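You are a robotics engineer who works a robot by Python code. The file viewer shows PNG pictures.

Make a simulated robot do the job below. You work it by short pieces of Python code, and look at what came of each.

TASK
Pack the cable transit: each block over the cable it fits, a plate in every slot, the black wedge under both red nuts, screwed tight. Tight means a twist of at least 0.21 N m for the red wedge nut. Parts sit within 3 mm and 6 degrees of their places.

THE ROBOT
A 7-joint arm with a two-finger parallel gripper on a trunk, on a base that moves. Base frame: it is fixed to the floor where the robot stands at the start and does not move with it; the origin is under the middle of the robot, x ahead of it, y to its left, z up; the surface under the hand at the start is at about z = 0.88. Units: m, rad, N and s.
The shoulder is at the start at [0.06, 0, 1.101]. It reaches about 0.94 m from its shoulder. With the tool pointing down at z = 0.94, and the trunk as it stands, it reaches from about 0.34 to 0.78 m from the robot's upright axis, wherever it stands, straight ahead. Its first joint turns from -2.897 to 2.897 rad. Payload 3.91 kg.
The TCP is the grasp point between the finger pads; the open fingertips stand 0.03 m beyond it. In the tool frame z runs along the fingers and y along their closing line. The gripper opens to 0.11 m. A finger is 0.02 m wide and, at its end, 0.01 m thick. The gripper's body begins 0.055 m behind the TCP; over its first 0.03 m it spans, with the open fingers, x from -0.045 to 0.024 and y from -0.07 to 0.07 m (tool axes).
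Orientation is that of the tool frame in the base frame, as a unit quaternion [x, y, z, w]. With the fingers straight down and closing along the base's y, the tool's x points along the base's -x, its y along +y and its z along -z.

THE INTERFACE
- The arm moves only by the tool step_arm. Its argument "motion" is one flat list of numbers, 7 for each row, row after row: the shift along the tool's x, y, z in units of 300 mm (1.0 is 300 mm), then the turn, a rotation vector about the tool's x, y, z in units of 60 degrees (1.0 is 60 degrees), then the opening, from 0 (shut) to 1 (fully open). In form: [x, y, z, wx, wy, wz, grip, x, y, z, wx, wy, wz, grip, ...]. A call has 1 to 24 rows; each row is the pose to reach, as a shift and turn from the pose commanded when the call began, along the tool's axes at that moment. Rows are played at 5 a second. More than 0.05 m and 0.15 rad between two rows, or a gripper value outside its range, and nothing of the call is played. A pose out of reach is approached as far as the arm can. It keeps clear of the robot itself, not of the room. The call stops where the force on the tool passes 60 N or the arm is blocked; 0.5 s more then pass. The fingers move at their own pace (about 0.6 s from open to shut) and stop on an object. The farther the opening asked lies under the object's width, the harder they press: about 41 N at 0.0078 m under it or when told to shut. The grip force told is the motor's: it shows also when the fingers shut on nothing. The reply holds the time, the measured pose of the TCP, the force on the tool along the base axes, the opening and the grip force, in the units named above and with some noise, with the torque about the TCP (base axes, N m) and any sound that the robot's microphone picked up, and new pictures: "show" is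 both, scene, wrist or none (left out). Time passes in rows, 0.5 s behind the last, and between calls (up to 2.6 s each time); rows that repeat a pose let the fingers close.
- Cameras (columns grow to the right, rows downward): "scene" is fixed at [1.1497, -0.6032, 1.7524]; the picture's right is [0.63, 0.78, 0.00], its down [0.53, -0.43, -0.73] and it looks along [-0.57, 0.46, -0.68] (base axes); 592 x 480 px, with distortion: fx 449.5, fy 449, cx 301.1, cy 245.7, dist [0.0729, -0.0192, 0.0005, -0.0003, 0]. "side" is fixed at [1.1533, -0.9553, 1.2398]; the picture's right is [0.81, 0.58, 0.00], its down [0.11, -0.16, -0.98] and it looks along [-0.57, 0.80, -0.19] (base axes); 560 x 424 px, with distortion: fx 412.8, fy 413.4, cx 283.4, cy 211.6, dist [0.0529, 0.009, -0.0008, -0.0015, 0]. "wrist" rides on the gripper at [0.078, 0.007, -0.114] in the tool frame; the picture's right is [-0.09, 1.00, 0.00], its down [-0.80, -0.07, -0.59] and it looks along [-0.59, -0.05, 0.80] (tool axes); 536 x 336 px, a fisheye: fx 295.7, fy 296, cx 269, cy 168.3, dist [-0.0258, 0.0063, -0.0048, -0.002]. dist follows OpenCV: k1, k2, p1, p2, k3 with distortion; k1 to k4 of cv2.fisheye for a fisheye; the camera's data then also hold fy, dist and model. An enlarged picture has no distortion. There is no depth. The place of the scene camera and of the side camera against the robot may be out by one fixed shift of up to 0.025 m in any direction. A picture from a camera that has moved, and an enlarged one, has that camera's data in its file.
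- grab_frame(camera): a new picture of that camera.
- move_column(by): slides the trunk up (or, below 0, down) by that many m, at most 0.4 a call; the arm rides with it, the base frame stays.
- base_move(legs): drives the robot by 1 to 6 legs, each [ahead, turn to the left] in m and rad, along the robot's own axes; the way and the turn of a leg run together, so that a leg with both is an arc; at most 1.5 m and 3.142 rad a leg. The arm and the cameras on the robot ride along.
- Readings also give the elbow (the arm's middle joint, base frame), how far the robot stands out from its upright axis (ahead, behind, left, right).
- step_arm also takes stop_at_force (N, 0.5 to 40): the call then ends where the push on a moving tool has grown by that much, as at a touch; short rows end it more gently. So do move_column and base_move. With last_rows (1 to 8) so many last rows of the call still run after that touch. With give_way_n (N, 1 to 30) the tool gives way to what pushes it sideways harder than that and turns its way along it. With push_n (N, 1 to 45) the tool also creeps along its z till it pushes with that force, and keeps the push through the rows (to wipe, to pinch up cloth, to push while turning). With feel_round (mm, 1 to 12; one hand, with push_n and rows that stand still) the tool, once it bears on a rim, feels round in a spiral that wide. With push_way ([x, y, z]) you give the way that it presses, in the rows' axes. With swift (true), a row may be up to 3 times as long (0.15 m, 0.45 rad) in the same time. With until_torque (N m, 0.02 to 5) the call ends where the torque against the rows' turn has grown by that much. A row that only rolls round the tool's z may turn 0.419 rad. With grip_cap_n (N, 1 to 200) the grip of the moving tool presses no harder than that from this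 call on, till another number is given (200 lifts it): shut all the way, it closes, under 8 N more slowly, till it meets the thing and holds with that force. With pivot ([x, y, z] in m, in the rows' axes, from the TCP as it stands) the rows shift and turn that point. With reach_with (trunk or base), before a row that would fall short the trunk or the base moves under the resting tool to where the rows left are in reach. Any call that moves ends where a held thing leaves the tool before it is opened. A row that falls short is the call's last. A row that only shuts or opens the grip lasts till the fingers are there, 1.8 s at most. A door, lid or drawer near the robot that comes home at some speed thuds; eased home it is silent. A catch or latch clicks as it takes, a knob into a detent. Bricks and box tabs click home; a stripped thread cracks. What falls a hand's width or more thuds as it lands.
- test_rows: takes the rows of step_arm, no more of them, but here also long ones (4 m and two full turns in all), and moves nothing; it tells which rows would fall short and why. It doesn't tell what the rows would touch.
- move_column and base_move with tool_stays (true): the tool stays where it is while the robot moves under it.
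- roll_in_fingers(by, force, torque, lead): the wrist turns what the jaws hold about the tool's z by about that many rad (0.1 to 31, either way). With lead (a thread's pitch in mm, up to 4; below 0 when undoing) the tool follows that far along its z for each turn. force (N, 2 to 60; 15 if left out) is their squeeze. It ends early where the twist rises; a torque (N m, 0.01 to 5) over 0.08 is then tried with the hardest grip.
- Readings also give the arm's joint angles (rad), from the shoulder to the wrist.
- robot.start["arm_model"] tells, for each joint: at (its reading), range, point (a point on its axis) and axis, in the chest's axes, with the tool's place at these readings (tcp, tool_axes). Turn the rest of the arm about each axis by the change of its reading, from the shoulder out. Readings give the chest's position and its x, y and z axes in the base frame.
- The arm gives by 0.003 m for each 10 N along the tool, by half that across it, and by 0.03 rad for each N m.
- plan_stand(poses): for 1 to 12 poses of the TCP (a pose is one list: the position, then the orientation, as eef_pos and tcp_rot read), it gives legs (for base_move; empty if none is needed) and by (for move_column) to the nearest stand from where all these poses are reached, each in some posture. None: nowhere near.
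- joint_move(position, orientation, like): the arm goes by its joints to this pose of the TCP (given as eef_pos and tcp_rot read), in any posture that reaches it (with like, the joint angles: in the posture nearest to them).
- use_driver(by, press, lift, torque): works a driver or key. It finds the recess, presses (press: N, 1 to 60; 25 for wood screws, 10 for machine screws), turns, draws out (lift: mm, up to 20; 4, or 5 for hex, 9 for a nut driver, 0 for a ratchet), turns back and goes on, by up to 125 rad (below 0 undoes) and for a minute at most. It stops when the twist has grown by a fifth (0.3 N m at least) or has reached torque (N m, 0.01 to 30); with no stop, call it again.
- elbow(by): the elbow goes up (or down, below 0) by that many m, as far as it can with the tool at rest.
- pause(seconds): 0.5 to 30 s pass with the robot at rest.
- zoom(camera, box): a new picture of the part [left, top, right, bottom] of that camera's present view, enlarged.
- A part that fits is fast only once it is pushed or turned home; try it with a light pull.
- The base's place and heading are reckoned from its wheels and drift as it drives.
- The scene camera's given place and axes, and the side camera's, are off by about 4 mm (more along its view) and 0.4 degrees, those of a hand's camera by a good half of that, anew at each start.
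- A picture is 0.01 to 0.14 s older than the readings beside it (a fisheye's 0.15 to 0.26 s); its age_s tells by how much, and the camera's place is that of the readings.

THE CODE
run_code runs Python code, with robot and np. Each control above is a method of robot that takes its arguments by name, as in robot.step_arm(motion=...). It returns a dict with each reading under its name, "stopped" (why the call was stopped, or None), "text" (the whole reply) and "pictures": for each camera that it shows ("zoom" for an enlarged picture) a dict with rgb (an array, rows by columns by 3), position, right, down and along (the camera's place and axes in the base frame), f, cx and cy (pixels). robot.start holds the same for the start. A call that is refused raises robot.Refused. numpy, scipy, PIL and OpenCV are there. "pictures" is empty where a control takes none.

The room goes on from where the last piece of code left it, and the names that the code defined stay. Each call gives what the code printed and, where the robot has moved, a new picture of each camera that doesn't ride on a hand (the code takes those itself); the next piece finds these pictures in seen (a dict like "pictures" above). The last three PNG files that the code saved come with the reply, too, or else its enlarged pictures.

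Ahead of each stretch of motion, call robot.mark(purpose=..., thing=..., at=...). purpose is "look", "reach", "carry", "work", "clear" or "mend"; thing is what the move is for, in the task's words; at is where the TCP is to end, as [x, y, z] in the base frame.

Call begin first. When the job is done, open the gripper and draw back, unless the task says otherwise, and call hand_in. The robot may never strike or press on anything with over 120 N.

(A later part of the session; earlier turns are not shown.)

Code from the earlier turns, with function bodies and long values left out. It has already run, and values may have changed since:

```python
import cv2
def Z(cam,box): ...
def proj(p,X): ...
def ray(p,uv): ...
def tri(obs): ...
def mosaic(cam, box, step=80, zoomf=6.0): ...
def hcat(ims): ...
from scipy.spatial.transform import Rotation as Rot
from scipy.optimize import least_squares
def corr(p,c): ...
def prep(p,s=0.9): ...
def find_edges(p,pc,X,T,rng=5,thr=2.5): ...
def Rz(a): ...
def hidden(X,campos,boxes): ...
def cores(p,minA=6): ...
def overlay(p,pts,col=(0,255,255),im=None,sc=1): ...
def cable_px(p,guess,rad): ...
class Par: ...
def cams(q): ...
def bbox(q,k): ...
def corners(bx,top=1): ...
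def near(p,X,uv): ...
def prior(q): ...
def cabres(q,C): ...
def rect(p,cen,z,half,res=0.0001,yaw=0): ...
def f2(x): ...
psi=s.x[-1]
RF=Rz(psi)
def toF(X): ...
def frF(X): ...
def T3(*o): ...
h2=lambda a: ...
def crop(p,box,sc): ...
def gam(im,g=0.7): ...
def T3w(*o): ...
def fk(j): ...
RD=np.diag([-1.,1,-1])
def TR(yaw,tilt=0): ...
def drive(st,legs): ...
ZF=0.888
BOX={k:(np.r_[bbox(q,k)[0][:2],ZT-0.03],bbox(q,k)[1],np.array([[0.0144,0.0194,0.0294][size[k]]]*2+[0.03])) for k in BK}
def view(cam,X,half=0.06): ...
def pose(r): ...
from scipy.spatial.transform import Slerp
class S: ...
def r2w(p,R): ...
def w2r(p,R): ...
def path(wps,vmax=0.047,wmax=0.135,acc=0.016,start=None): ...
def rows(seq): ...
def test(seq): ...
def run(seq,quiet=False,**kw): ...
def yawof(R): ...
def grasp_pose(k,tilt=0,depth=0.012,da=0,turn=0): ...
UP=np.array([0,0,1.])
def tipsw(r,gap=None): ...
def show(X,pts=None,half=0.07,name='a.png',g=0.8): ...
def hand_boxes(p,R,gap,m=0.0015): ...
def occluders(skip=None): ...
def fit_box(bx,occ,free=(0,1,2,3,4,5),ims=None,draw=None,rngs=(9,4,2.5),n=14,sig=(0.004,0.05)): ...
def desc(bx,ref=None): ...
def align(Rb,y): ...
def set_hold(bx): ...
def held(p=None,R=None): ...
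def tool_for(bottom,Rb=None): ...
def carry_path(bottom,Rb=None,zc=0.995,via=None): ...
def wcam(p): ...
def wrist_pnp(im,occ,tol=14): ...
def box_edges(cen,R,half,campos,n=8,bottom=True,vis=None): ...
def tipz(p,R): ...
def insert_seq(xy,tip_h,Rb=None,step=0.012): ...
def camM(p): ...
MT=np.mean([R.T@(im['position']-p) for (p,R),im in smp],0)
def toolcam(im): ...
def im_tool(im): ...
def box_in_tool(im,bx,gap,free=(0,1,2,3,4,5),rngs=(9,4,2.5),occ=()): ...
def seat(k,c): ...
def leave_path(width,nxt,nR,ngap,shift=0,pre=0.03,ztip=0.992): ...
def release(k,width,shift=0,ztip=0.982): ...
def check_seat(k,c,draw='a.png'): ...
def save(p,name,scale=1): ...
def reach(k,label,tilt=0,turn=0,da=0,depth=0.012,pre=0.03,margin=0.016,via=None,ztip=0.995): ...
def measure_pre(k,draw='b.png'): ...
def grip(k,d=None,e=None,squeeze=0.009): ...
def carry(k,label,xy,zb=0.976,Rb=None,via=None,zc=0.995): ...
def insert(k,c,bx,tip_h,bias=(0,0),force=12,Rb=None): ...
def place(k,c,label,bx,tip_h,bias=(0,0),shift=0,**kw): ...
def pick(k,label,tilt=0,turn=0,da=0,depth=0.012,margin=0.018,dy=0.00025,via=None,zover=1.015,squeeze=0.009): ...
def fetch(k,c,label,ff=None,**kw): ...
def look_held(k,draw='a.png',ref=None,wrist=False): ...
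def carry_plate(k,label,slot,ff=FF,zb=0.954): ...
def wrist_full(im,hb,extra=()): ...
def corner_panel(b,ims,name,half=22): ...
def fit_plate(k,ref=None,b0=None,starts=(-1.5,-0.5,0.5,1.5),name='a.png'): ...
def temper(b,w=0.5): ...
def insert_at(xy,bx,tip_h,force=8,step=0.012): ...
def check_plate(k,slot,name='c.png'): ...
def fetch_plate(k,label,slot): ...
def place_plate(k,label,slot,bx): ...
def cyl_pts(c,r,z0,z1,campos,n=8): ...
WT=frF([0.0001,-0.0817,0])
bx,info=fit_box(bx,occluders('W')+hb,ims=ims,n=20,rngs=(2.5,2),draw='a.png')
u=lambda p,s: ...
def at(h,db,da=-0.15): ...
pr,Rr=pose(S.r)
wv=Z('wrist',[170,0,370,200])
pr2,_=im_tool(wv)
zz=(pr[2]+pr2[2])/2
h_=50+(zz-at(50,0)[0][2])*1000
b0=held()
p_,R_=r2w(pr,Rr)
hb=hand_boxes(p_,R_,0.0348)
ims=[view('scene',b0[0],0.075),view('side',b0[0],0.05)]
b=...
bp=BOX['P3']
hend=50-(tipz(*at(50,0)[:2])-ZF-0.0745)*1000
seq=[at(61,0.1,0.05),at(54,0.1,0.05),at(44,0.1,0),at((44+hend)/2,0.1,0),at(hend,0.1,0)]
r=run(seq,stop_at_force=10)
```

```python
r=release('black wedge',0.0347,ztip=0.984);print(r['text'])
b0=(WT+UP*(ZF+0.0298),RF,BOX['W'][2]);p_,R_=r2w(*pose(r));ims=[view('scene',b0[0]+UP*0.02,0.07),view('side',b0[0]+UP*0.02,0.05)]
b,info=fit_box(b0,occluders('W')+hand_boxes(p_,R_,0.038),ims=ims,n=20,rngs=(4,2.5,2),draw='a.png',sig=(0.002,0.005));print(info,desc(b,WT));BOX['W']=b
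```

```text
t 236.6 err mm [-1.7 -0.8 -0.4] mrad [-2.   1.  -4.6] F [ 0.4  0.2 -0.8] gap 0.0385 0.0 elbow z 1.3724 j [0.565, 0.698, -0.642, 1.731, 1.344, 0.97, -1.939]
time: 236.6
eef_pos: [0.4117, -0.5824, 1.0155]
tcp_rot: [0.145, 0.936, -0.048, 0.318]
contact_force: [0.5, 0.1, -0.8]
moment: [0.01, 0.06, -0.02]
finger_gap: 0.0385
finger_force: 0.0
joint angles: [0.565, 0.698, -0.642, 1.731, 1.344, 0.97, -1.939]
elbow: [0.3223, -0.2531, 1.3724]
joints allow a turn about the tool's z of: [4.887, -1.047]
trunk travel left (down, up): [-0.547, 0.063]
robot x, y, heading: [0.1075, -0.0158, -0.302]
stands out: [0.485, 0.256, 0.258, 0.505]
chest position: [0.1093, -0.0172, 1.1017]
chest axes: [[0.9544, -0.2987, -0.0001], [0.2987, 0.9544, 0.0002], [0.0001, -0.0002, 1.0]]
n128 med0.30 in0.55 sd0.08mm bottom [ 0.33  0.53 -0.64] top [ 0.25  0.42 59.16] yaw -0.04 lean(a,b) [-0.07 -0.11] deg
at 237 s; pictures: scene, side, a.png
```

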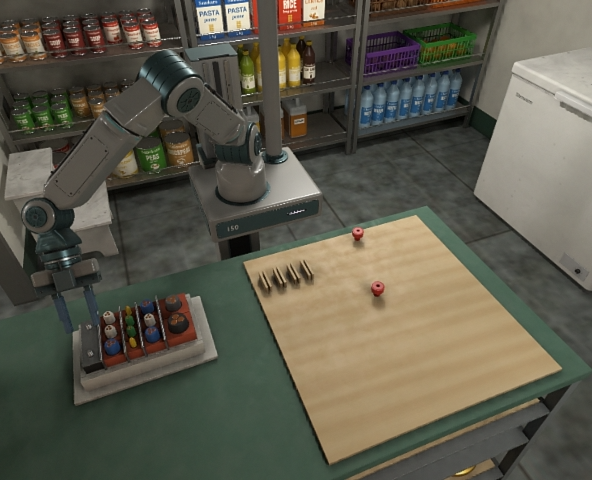

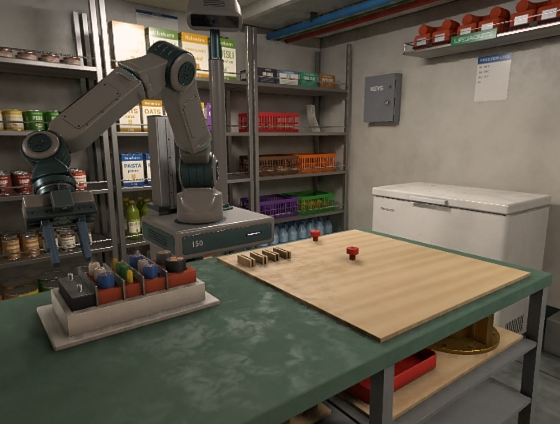

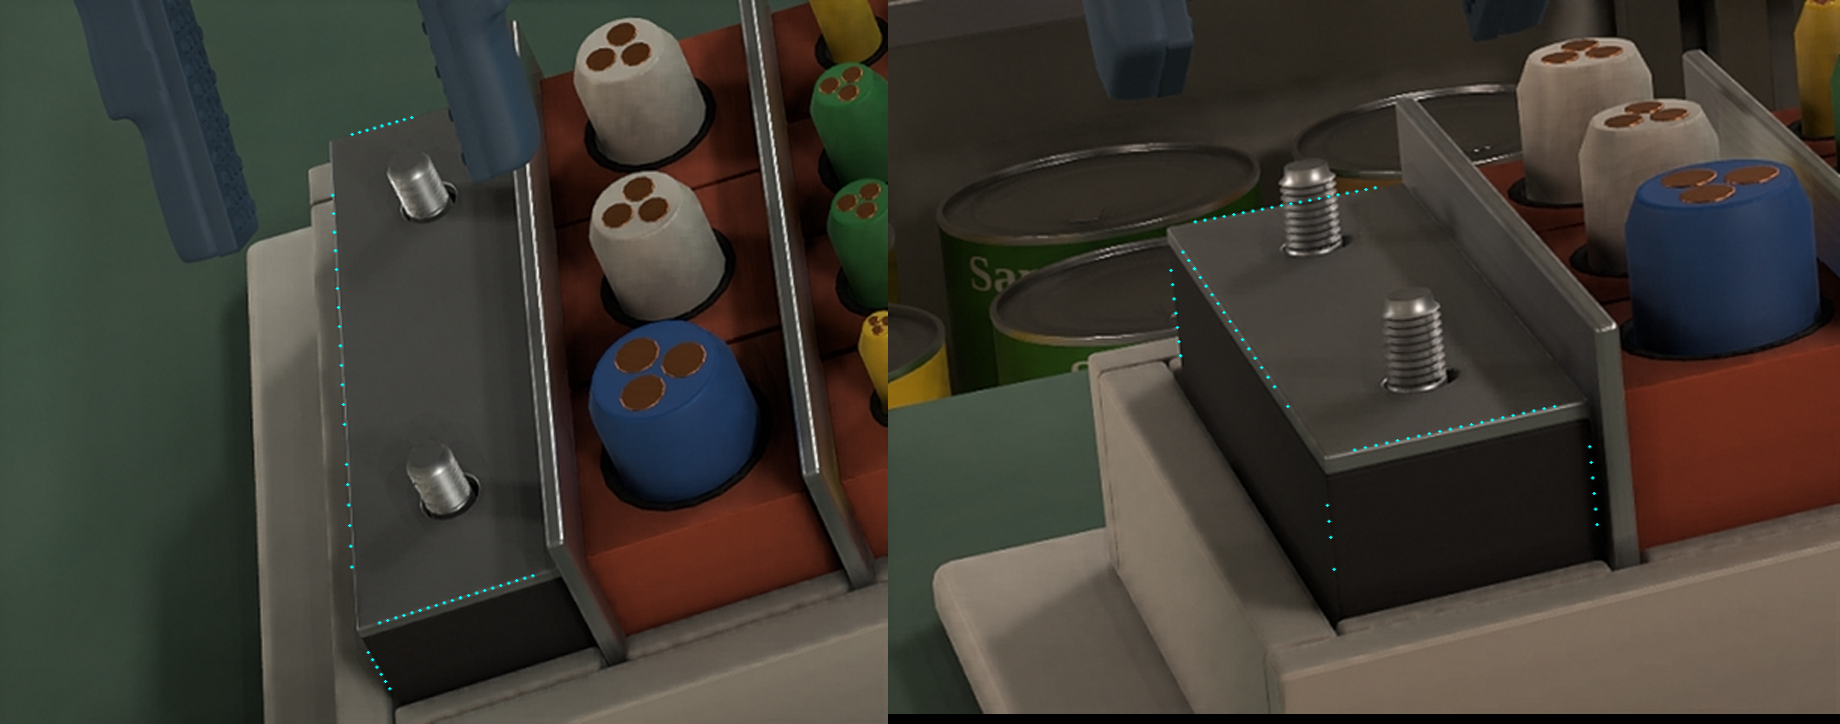

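```python
def nut_pts(c,R,dm,campos,n=8):
    """c: centre of the stem's lower face. dm: stem r, height, disc r, bore r"""
    rs,H,rd,rb=dm;l=R.T@(campos-c);az=np.arctan2(l[1],l[0]);el=np.arctan2(l[2],np.hypot(l[0],l[1]))
    ztop=max(0.003,0.0155-np.sqrt(0.016**2-rs**2)*np.tan(el)-0.001);X=[];T=[]
    if el<0.6:
        for s in(1,-1):
            for z in np.linspace(0.002,ztop,n): X.append([rs*np.cos(az+s*1.562),rs*np.sin(az+s*1.562),z]);T.append([0,0,1])
    for r_,z,ts in((rs,0,az+np.linspace(-1.25,1.25,2*n)),(rd,H,np.linspace(0,2*np.pi,3*n,endpoint=False)),(rb,H,np.linspace(0,2*np.pi,2*n,endpoint=False))):
        for t in ts: X.append([r_*np.cos(t),r_*np.sin(t),z]);T.append([-np.sin(t),np.cos(t),0])
    return c+np.array(X)@R.T,np.array(T)@R.T
def fit_nut(c0,R0_,dm,ims,occ=(),freedim=False,sig=0.01,rngs=(5,3,2),draw=None):
    x=np.zeros(9)
    def mk(x): return c0+x[:3],Rot.from_rotvec([x[3],x[4],0]).as_matrix()@R0_,np.array(dm)+x[5:]
    for rng in rngs:
        obs=[]
        for im in ims:
            X,T=nut_pts(*mk(x),im['position']);e,nn,ok=find_edges(im,im,X,T,rng=rng,thr=1.5);ok&=~hidden(X,im['position'],occ);obs.append((im,e,nn,ok))
        s=least_squares(lambda x:np.concatenate([(((proj(im,nut_pts(*mk(x),im['position'])[0])-e)*nn).sum(1)/(0.12*rng+0.2))[ok] for im,e,nn,ok in obs]+[x[:3]/0.01,x[3:5]/sig,x[5:]/(0.002 if freedim else 1e-6)]),x,loss='cauchy',x_scale=0.001);x=s.x
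    res=np.abs(s.fun[:-9])*(0.12*rng+0.2)
    if draw: save(hcat([overlay(dict(rgb=gam(im['rgb'])),proj(im,nut_pts(*mk(x),im['position'])[0])[ok],sc=1.5) for im,e,nn,ok in obs]),draw)
    return mk(x),len(res),round(float(np.median(res)),2),round(float(np.mean(res<0.8)),2)
NUT=[]
for i,xy in enumerate([(0.5093,0.1188),(0.6881,0.0113)]):
    c0=np.r_[xy,0.8863];ims=[view(cam,c0+UP*0.016,0.03) for cam in('scene','side')]
    (c,R_,dm),*info=fit_nut(c0,np.eye(3),[0.008,0.032,0.0133,0.0043],ims,freedim=True,sig=1e-5,draw='ab'[i]+'.png');print(c,dm*1000,info);NUT.append((c,dm))
```

```text
[0.5093 0.1186 0.8864] [ 8.1447 31.7245 12.8822  4.5509] [128, 0.2, 0.98]
[0.688  0.0113 0.8866] [ 8.2089 31.6381 12.9214  4.5769] [128, 0.19, 0.92]
at 237 s; pictures: a.png, b.png
```

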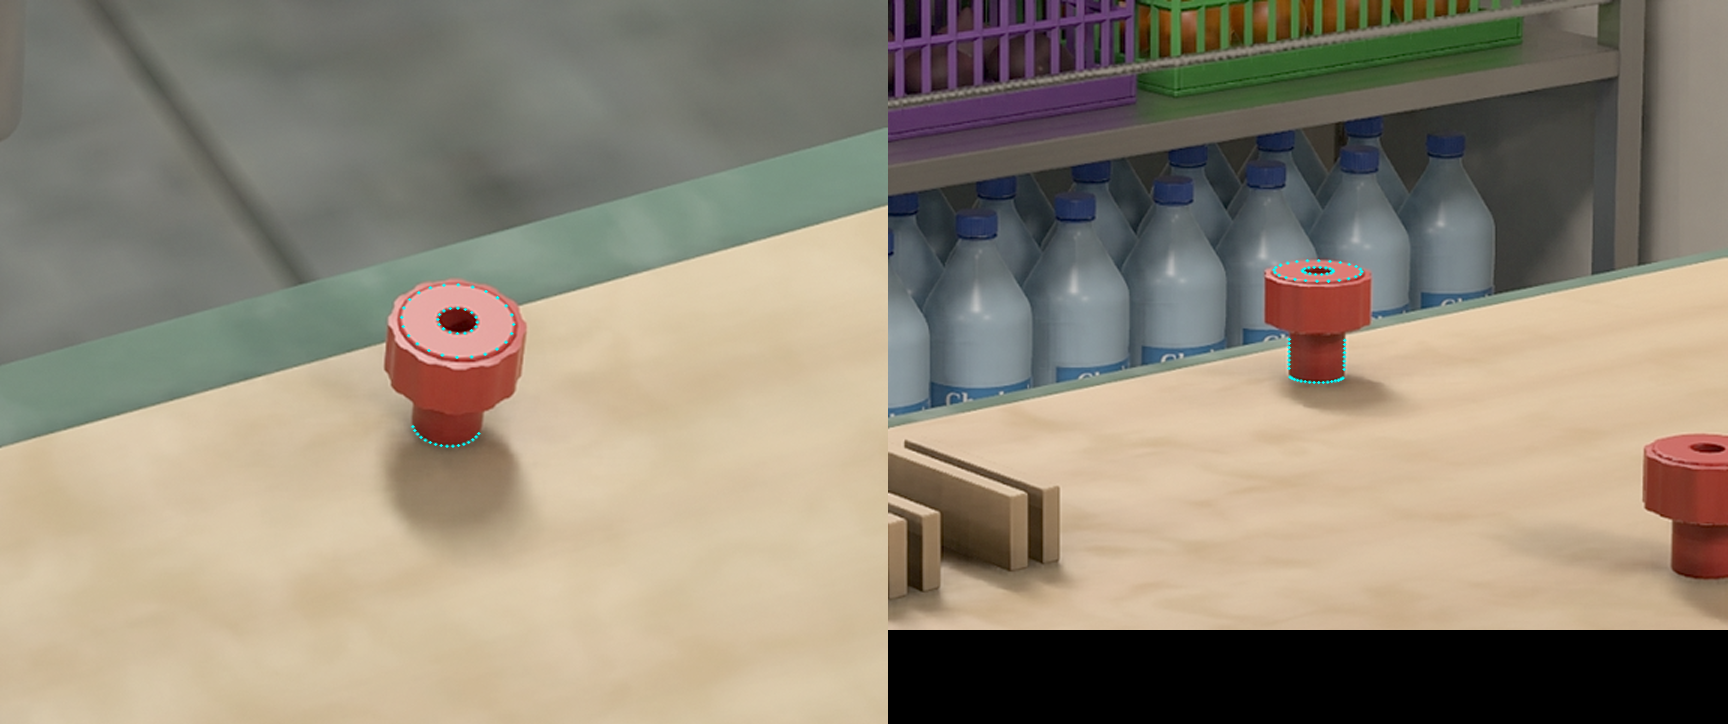

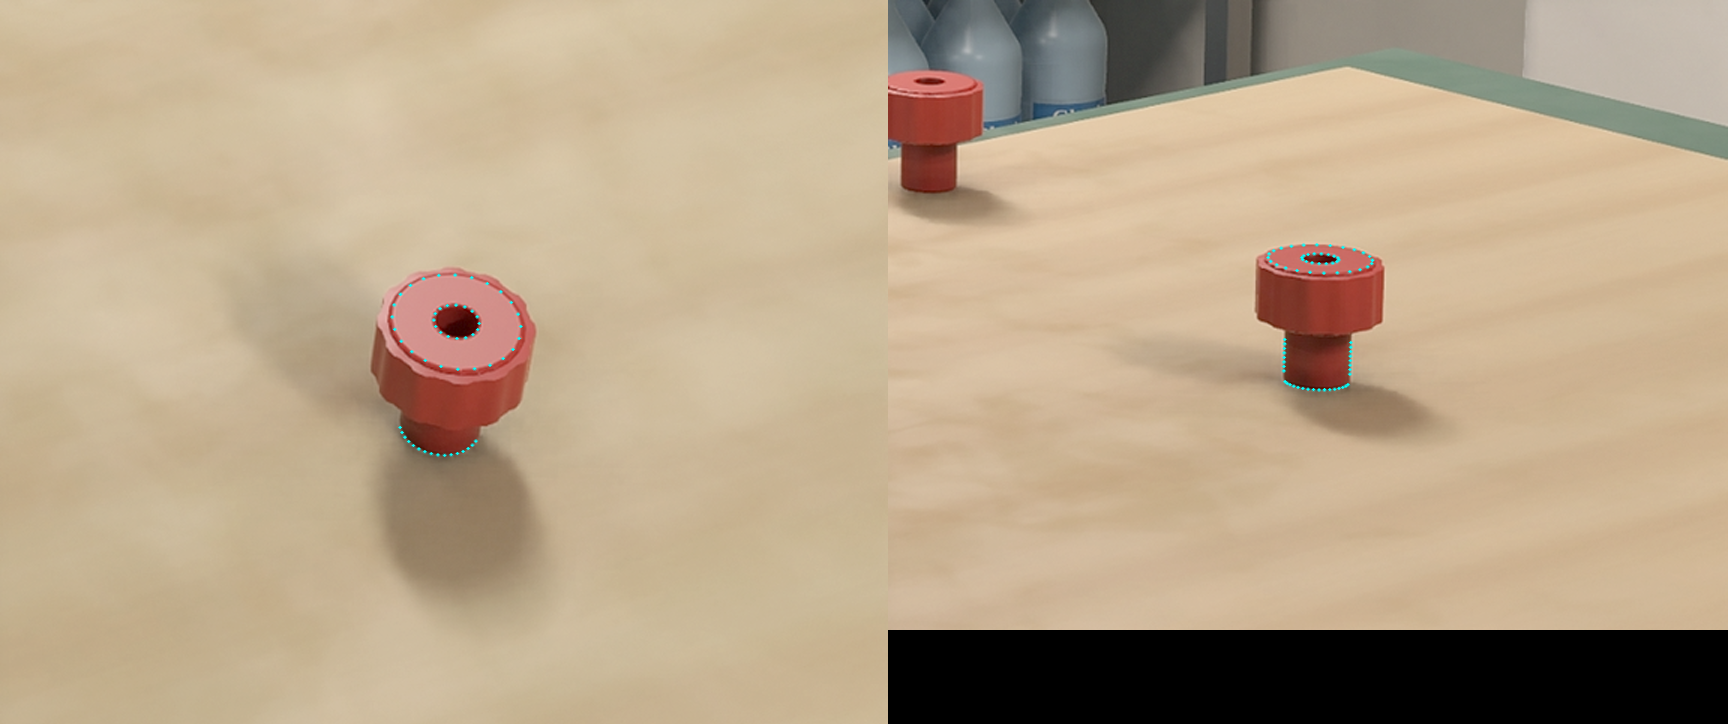

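```python
DM=(NUT[0][1]+NUT[1][1])/2
def reach_nut(i,yaw,label,depth=0.010,off=(0,0)):
    c=NUT[i][0];R=TR(yaw);gp=np.r_[c[:2],0.8865+DM[1]-depth+0.03]+R@[off[0],off[1],0];a,b=w2r(gp,R);over=a+UP*(1.0-tipz(a,b))
    first=S.p+(over-S.p)*0.12;first[2]=S.p[2]+max(0,1.008-tipz(S.p,S.R));R1=Slerp([0,1],Rot.from_matrix([S.R,b]))(0.08).as_matrix()
    seq=path([(first,R1,S.g,0.04),(over,b,0.048,0.06),(a+UP*0.02,b,0.048,0)],vmax=0.048)+[(a+UP*0.008,b,0.048),(a,b,0.048)]
    t=robot.test_rows(motion=rows(seq[:24]))['text'];assert 'every row is in reach' in t,t
    robot.mark(purpose='reach',thing=label,at=list(a));print(len(seq));return run(seq)
def finger_view(c,name='a.png'):
    p,R=r2w(S.p,S.R);g=S.r['finger_gap']/2;out=[]
    for cam in('side','scene'):
        v=view(cam,c+UP*0.025,0.03);sc_=2.6;u0=proj(v,c+UP*0.03)[0];h=150;M=np.array([[sc_,0,-(u0[0]-h)*sc_],[0,sc_,-(u0[1]-h)*sc_]])
        o=gam(cv2.warpAffine(v['rgb'],M,(int(2*h*sc_),int(2*h*sc_)),flags=cv2.INTER_CUBIC))
        for sy in(-1,1):
            for y in(g,):
                U=proj(v,np.array([[-.01,sy*y,0.003],[-.01,sy*y,.03],[.01,sy*y,.03],[.01,sy*y,0.003]])@R.T+p)@M[:,:2].T+M[:,2]
                cv2.polylines(o,[(U*16).astype(np.int32)],False,(0,255,255),1,cv2.LINE_AA,4)
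        out.append(o);print(cam,'mm per px',round(1000*((c-v['position'])@v['along'])/v['f']/sc_,3))
    save(hcat(out),name)
r=reach_nut(1,np.radians(25),'first red nut')
finger_view(NUT[1][0]);save(gam(Z('wrist',[190,40,350,200])['rgb']),'b.png',1.6)
```

```text
20
t 241.0 err mm [-0.2 -0.5 -0.6] mrad [ 3.5  2.  -7. ] F [ 0.5 -0.6 -0.2] gap 0.0475 0.1 elbow z 1.3592 j [-0.819, 0.745, -0.597, 1.751, 0.555, 0.82, -0.778]
side mm per px 0.145
scene mm per px 0.119
at 241 s; pictures: scene, side, a.png, b.png
```

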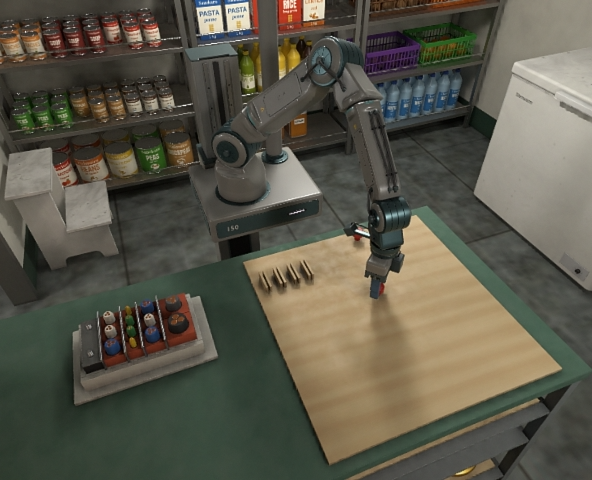

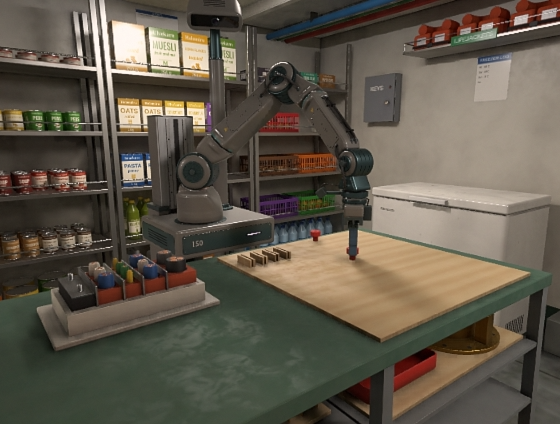

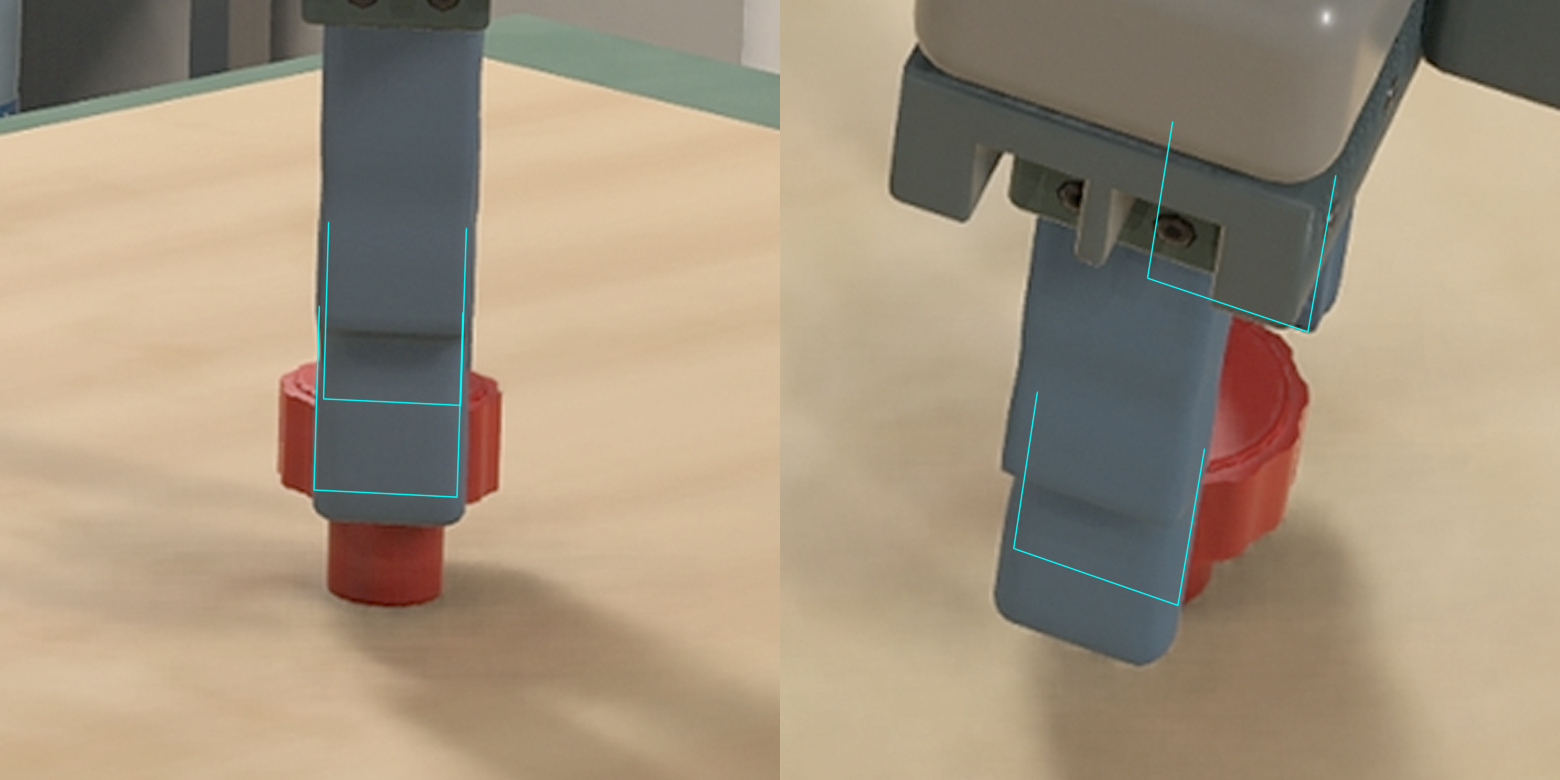

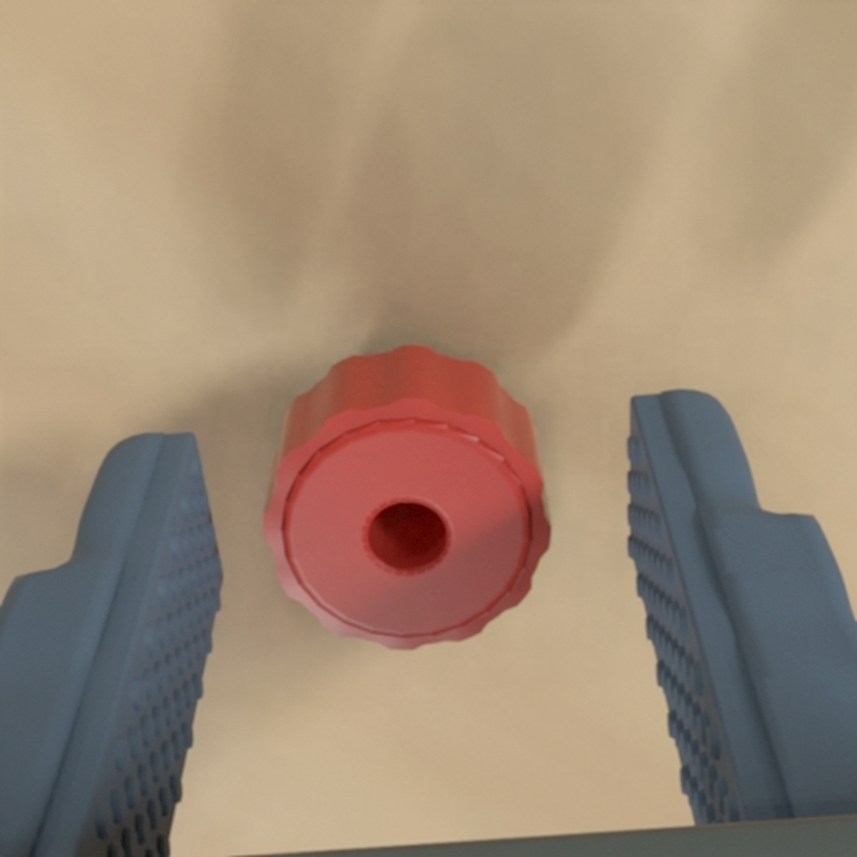

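```python
wv=Z('wrist',[190,40,350,200]);tc=toolcam(wv);g=S.r['finger_gap']/2
def tool_pt(uv,z): d=ray(tc,u(uv,1.6))[0];return MT+d*(z-MT[2])/d[2]
cs4=np.array([tool_pt(x,0.0325) for x in((193,434),(631,398),(222,575),(629,555))]);nt=tool_pt((408,537),0.0325-0.0113)
print(cs4*1000,cs4.mean(0)*1000,nt*1000)
dy=float(np.clip(nt[1]-cs4.mean(0)[1],-0.0012,0.0012));print('dy',dy)
```

```text
[[  8.3488 -25.0636  32.5   ]
 [  8.425   24.2527  32.5   ]
 [-10.4019 -24.9819  32.5   ]
 [-11.8873  23.9826  32.5   ]] [-1.3789 -0.4525 32.5   ] [-0.5635 -1.4012 21.2   ]
dy -0.0009486327179377904
at 241 s; pictures: 408_zoom.png
```

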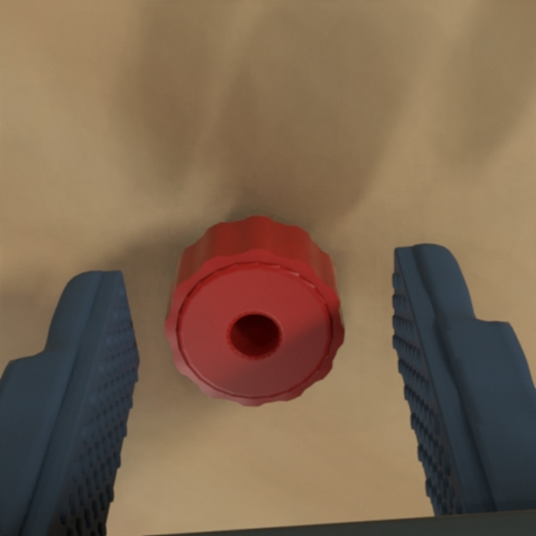

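```python
STUD=[frF([-0.0359,-0.0816,0.960]),frF([0.0362,-0.0816,0.960])]
def grip_nut(i,dx,dy,dz):
    a=S.p+S.R@[dx,dy,dz];r=run([(a,S.R,S.g),(a,S.R,0.0225)]);assert r['finger_force']>20 and 0.028<r['finger_gap']<0.034
    p,R=r2w(S.p,S.R);S.hold=(np.array([0,0,0.03-0.010+DM[1]/2]),RD.T.copy(),np.array([0.016,0.016,DM[1]/2]));return r
def carry_nut(j,label,yaw=np.radians(10),ff=RF@[-0.0003,-0.0012,0]):
    Rb=Rz(psi+yaw);t=STUD[j]+ff+UP*0.006;a,b=tool_for(t,Rb);z0=held()[0][2]-DM[1]/2
    seq=path([(S.p+UP*(0.995-z0),S.R,S.g,0.07),(a+UP*0.034,b,S.g,0.04),(a+UP*0.012,b,S.g,0)],vmax=0.048)+[(a,b,S.g)]
    tx=robot.test_rows(motion=rows(seq[:24]))['text'];assert 'every row is in reach' in tx,tx
    robot.mark(purpose='carry',thing=label,at=list(a-UP*0.008));print(len(seq));return run(seq)
def look_nut(j,c0=None,draw='a.png',sig=0.01):
    b=held();c0=b[0]-b[1][:,2]*b[2][2] if c0 is None else c0;p,R=r2w(*pose(S.r));hb=hand_boxes(p,R,S.r['finger_gap'],m=0.0005)
    ims=[view(cam,c0+UP*0.012,0.03) for cam in('scene','side')];out=[]
    for d in((0,0,0),(0,0,-1.2),(0,0,1.2),(1.2,0,0),(-1.2,0,0),(0,1,0),(0,-1,0)):
        (c,R_,_),n,med,fr=fit_nut(c0+RF@np.array(d)/1000,np.eye(3),DM,ims,hb,sig=sig,rngs=(6,3,2));out.append((n*fr,c,R_,n,med,fr))
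    out.sort(key=lambda t:-t[0])
    for _,c,R_,n,med,fr in out[:3]:print(n,med,fr,'stem end from stud tip',((c-STUD[j])@RF*1000).round(2),'lean',np.degrees(R_[:,2]@RF)[:2].round(2))
    (c,R_,_),*_=fit_nut(out[0][1],out[0][2],DM,ims,hb,sig=sig,rngs=(2,),draw=draw);return c,R_
r=grip_nut(1,0.00065,-0.0009,-0.001)
r=carry_nut(0,'first red nut')
c,Rn=look_nut(0)
save(gam(Z('wrist',[190,40,350,200])['rgb']),'b.png',1.6)
```

```text
t 241.9 err mm [-1.  -0.1 -0.7] mrad [ 4.5  0.3 -7. ] F [-0.7 -1.1  0.8] gap 0.0303 40.5 elbow z 1.3625 j [-0.82, 0.742, -0.599, 1.754, 0.553, 0.82, -0.78]
20
t 246.4 err mm [-0.7 -0.6 -1.2] mrad [ 1.9  0.5 -4.5] F [ 0.4  0.3 -0.2] gap 0.0303 40.6 elbow z 1.3385 j [0.379, 0.833, -0.815, 1.428, 0.628, 1.154, -1.459]
114 0.36 0.74 stem end from stud tip [-0.45  0.53  5.15] lean [1.08 0.09]
113 0.35 0.74 stem end from stud tip [-0.44  0.53  5.15] lean [1.08 0.12]
114 0.37 0.73 stem end from stud tip [-0.46  0.53  5.15] lean [1.08 0.09]
at 246 s; pictures: scene, side, a.png, b.png
```

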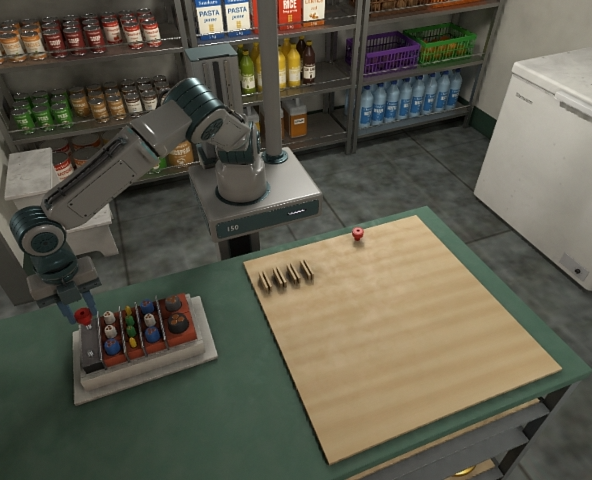

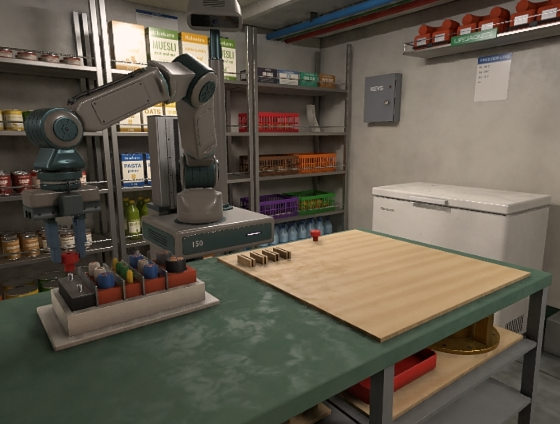

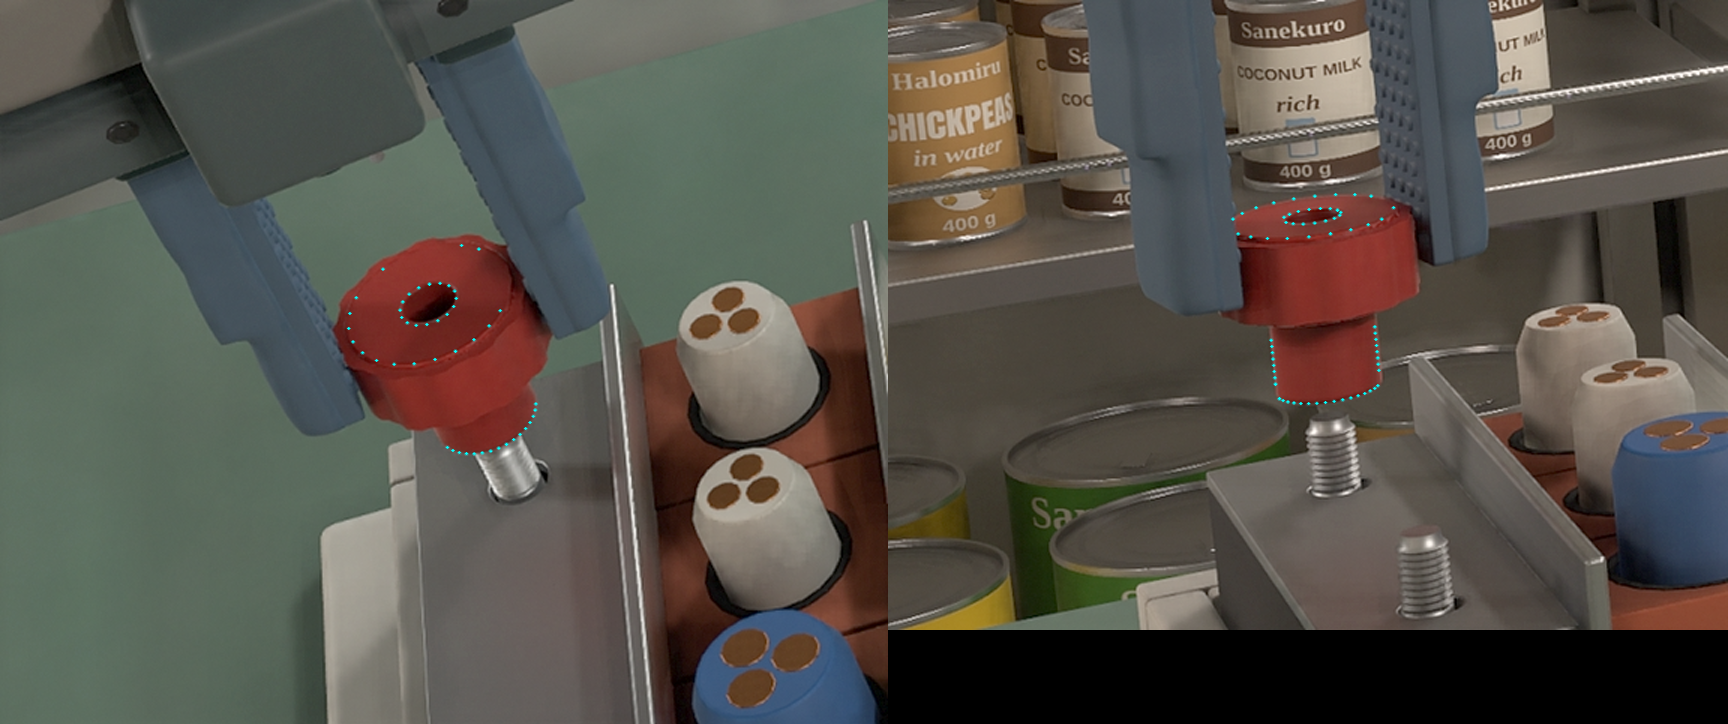

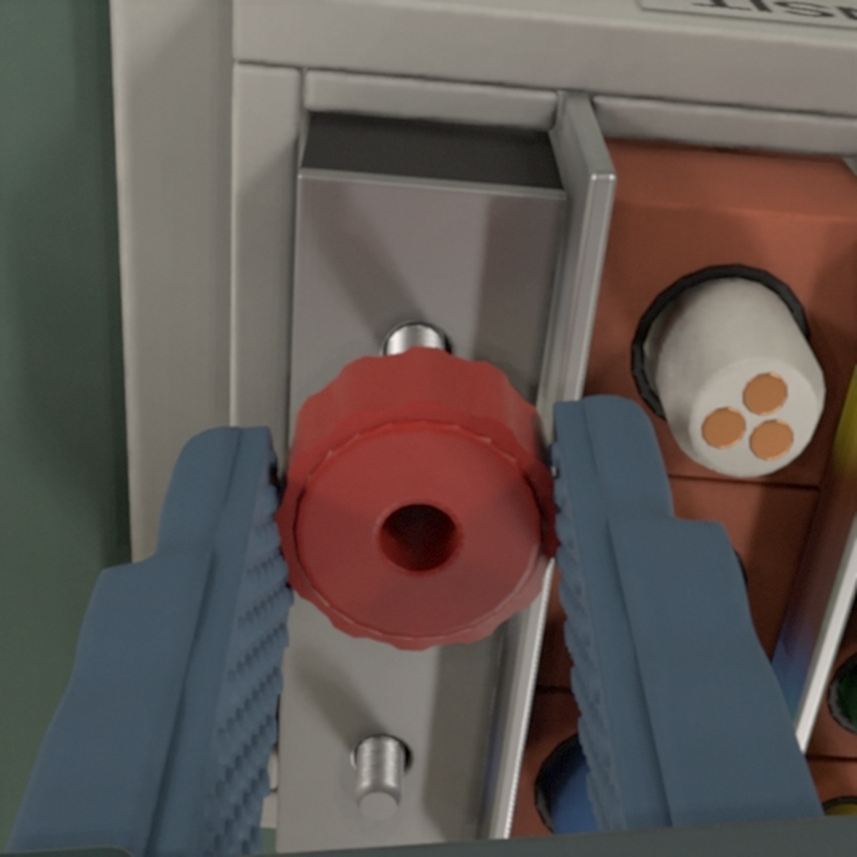

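```python
def lower_nut(c,j,lean_share=0.0,maxin=0.007):
    d=(STUD[j]-c);d[2]=0;a=S.p+d+lean_share;h=c[2]-STUD[j][2]
    zs=list(np.arange(0.002,h+maxin+1e-6,0.0015));seq=[(a-UP*z,S.R,S.g) for z in zs];p_before=S.p.copy();R_cmd=S.R.copy()
    r=run(seq,stop_at_force=4)
    if r['stopped']:
        zz=(pose(r)[0][2]+im_tool(Z('wrist',[190,40,350,200]))[0][2])/2;S.p=np.r_[a[:2],zz];S.R=R_cmd
    print('went down mm',(p_before[2]-S.p[2])*1000);return r,c+d-UP*(p_before[2]-S.p[2])
robot.mark(purpose='carry',thing='first red nut',at=list(S.p-UP*0.008))
r,c1=lower_nut(c,0,RF@[-0.00015,0,0])
c,Rn=look_nut(0,c0=c1)
```

```text
t 248.0 err mm [-2.  -1.  -1.9] mrad [ 1.9  0.5 -4.5] F [0.4 0.3 0.3] gap 0.0303 40.5 elbow z 1.3318 j [0.386, 0.846, -0.803, 1.433, 0.635, 1.136, -1.464]
went down mm 10.999999999999899
115 0.38 0.76 stem end from stud tip [ 0.14 -0.05 -5.53] lean [ 1.16 -0.  ]
115 0.38 0.76 stem end from stud tip [ 0.13 -0.05 -5.53] lean [1.15 0.01]
116 0.37 0.75 stem end from stud tip [ 0.13 -0.05 -5.53] lean [1.16 0.04]
at 248 s; pictures: scene, side, a.png
```

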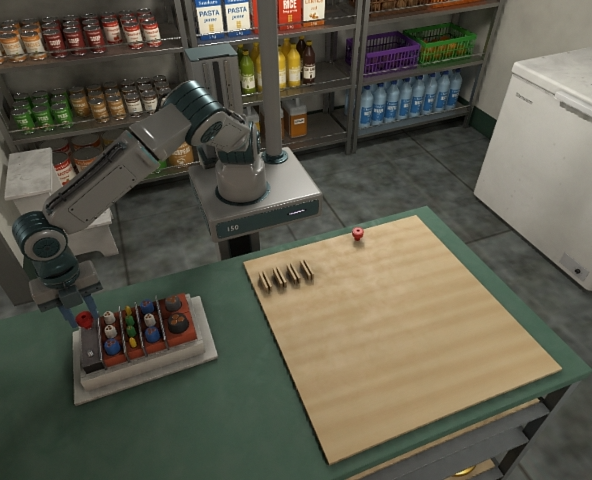

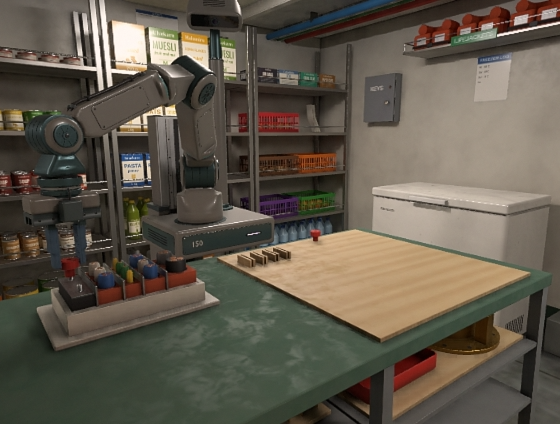

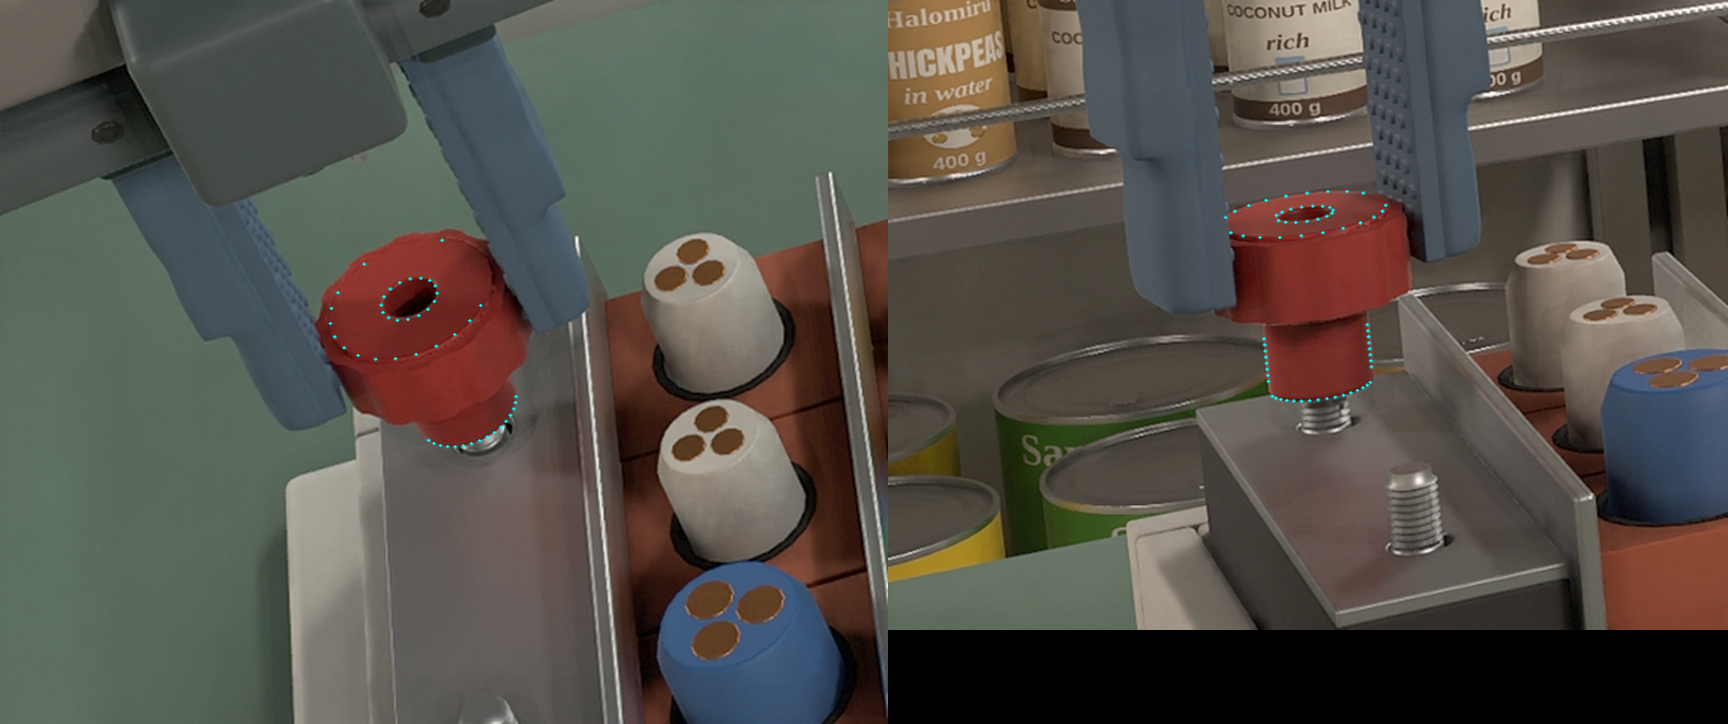

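```python
p_b=S.p.copy();R_cmd=S.R.copy()
r=run([(p_b-UP*z,S.R,S.g) for z in np.arange(1,7)*0.001],stop_at_force=4)
if r['stopped']:
    zz=(pose(r)[0][2]+im_tool(Z('wrist',[190,40,350,200]))[0][2])/2;S.p=np.r_[p_b[:2],zz];S.R=R_cmd
print((p_b[2]-S.p[2])*1000)
c,Rn=look_nut(0,c0=c-UP*min(p_b[2]-S.p[2],0.002))
```

```text
STOPPED time: 249.6
eef_pos: [0.3961, -0.5774, 1.0064]
tcp_rot: [0.066, 0.998, 0.002, 0.0]
contact_force: [-1.9, 1.4, 0.5]
moment: [0.08, 0.06, 0.0]
finger_gap: 0.0302
finger_force: 40.2
joint angles: [0.387, 0.848, -0.799, 1.433, 0.635, 1.133, -1.463]
elbow: [0.3834, -0.2492, 1.3337]
joints allow a turn about the tool's z of: [4.712, -2.618]
trunk travel left (down, up): [-0.546, 0.064]
robot x, y, heading: [0.1074, -0.0158, -0.302]
stands out: [0.49, 0.256, 0.258, 0.509]
chest position: [0.109, -0.0168, 1.1015]
chest axes: [[0.9543, -0.2988, 0.0002], [0.2988, 0.9543, -0.0001], [-0.0002, 0.0002, 1.0]]
stopped in row 5: the force on the tool changed by as much as was asked; the commanded pose now lies on the row's line, as far along as the tool got
2.2918633670649946
115 0.39 0.75 stem end from stud tip [-0.44 -0.   -7.57] lean [ 0.99 -0.17]
114 0.41 0.75 stem end from stud tip [-0.44  0.   -7.57] lean [ 0.97 -0.21]
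114 0.41 0.75 stem end from stud tip [-0.44  0.   -7.57] lean [ 0.97 -0.21]
at 250 s; pictures: scene, side, a.png
```

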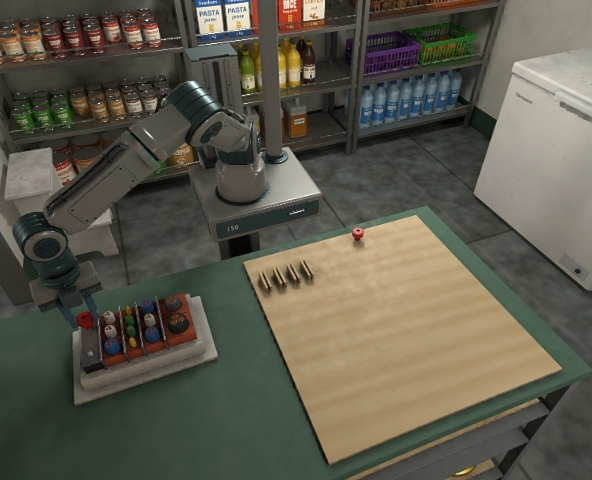

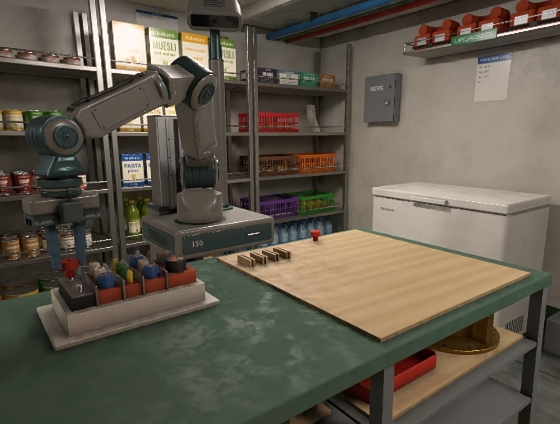

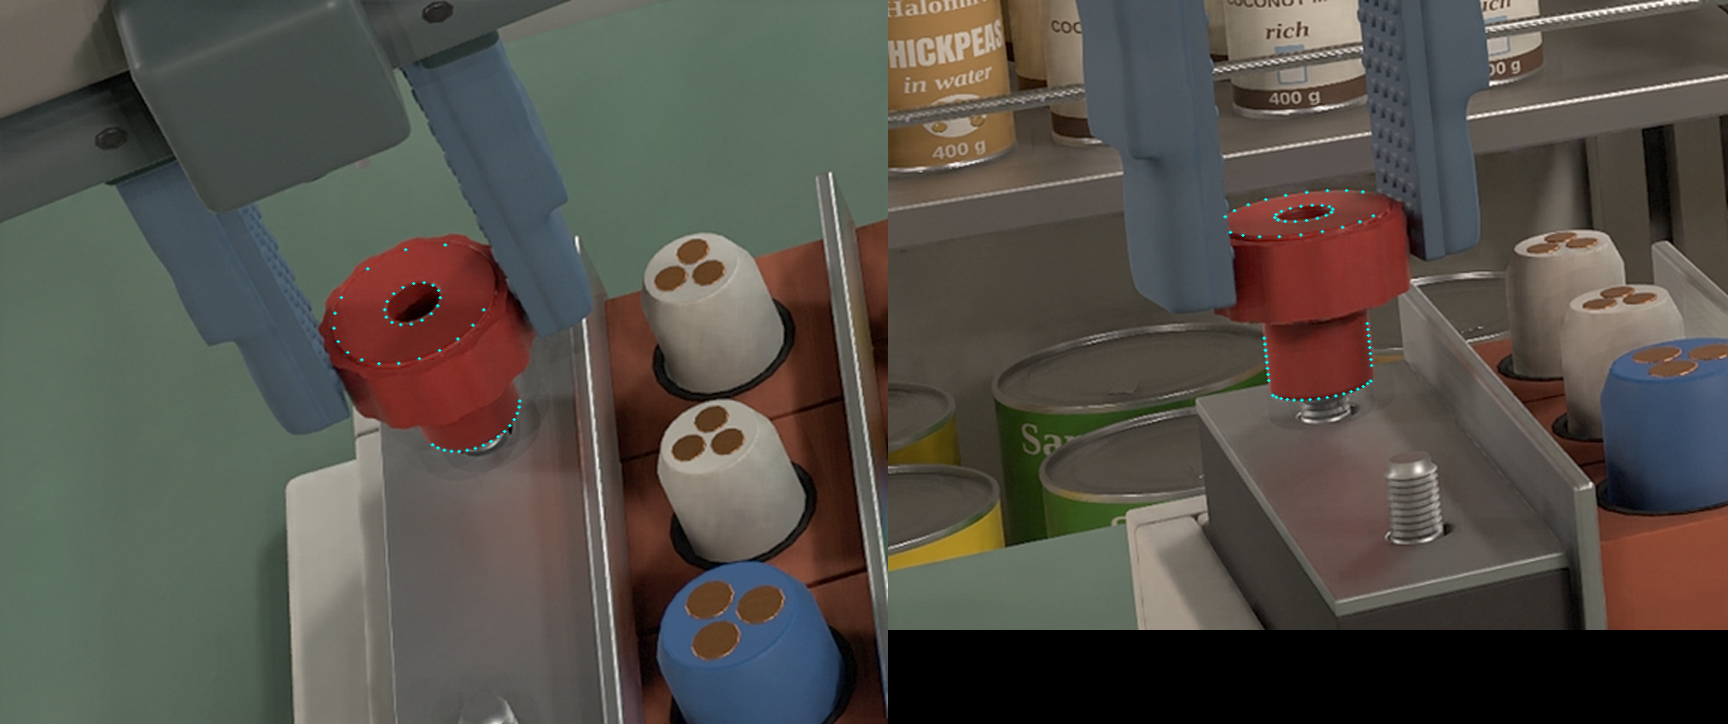

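```python
robot.mark(purpose='work',thing='first red nut',at=list(S.p-UP*0.005))
r=robot.roll_in_fingers(by=6.28,force=15,lead=1.25);S.r=r;print(r['text'])
S.p,S.R=pose(r);S.g=r['finger_gap']
c,Rn=look_nut(0,c0=c-UP*0.001)
```

```text
time: 267.4
eef_pos: [0.3961, -0.5761, 1.0054]
tcp_rot: [0.998, -0.063, 0.001, 0.0]
contact_force: [0.1, 0.5, 0.8]
mean force: [-0.32, -0.3, -0.04]
moment: [0.01, -0.02, -0.02]
finger_gap: 0.0477
finger_force: 0.1
joint angles: [0.307, 0.922, -0.969, 1.442, 0.787, 1.192, 1.583]
elbow: [0.4085, -0.2422, 1.3159]
trunk travel left (down, up): [-0.546, 0.064]
robot x, y, heading: [0.1075, -0.0158, -0.302]
stands out: [0.542, 0.256, 0.258, 0.509]
chest position: [0.1098, -0.0172, 1.1012]
chest axes: [[0.9544, -0.2987, 0.0], [0.2987, 0.9544, 0.0001], [0.0, -0.0001, 1.0]]
fingers rolled: 6.283
strokes: 3
119 0.42 0.71 stem end from stud tip [-0.37  0.05 -8.8 ] lean [ 0.86 -0.36]
121 0.49 0.68 stem end from stud tip [-0.48 -0.03 -8.88] lean [0.8  0.65]
120 0.49 0.68 stem end from stud tip [-0.49 -0.04 -8.89] lean [0.8  0.65]
at 267 s; pictures: scene, side, a.png
```

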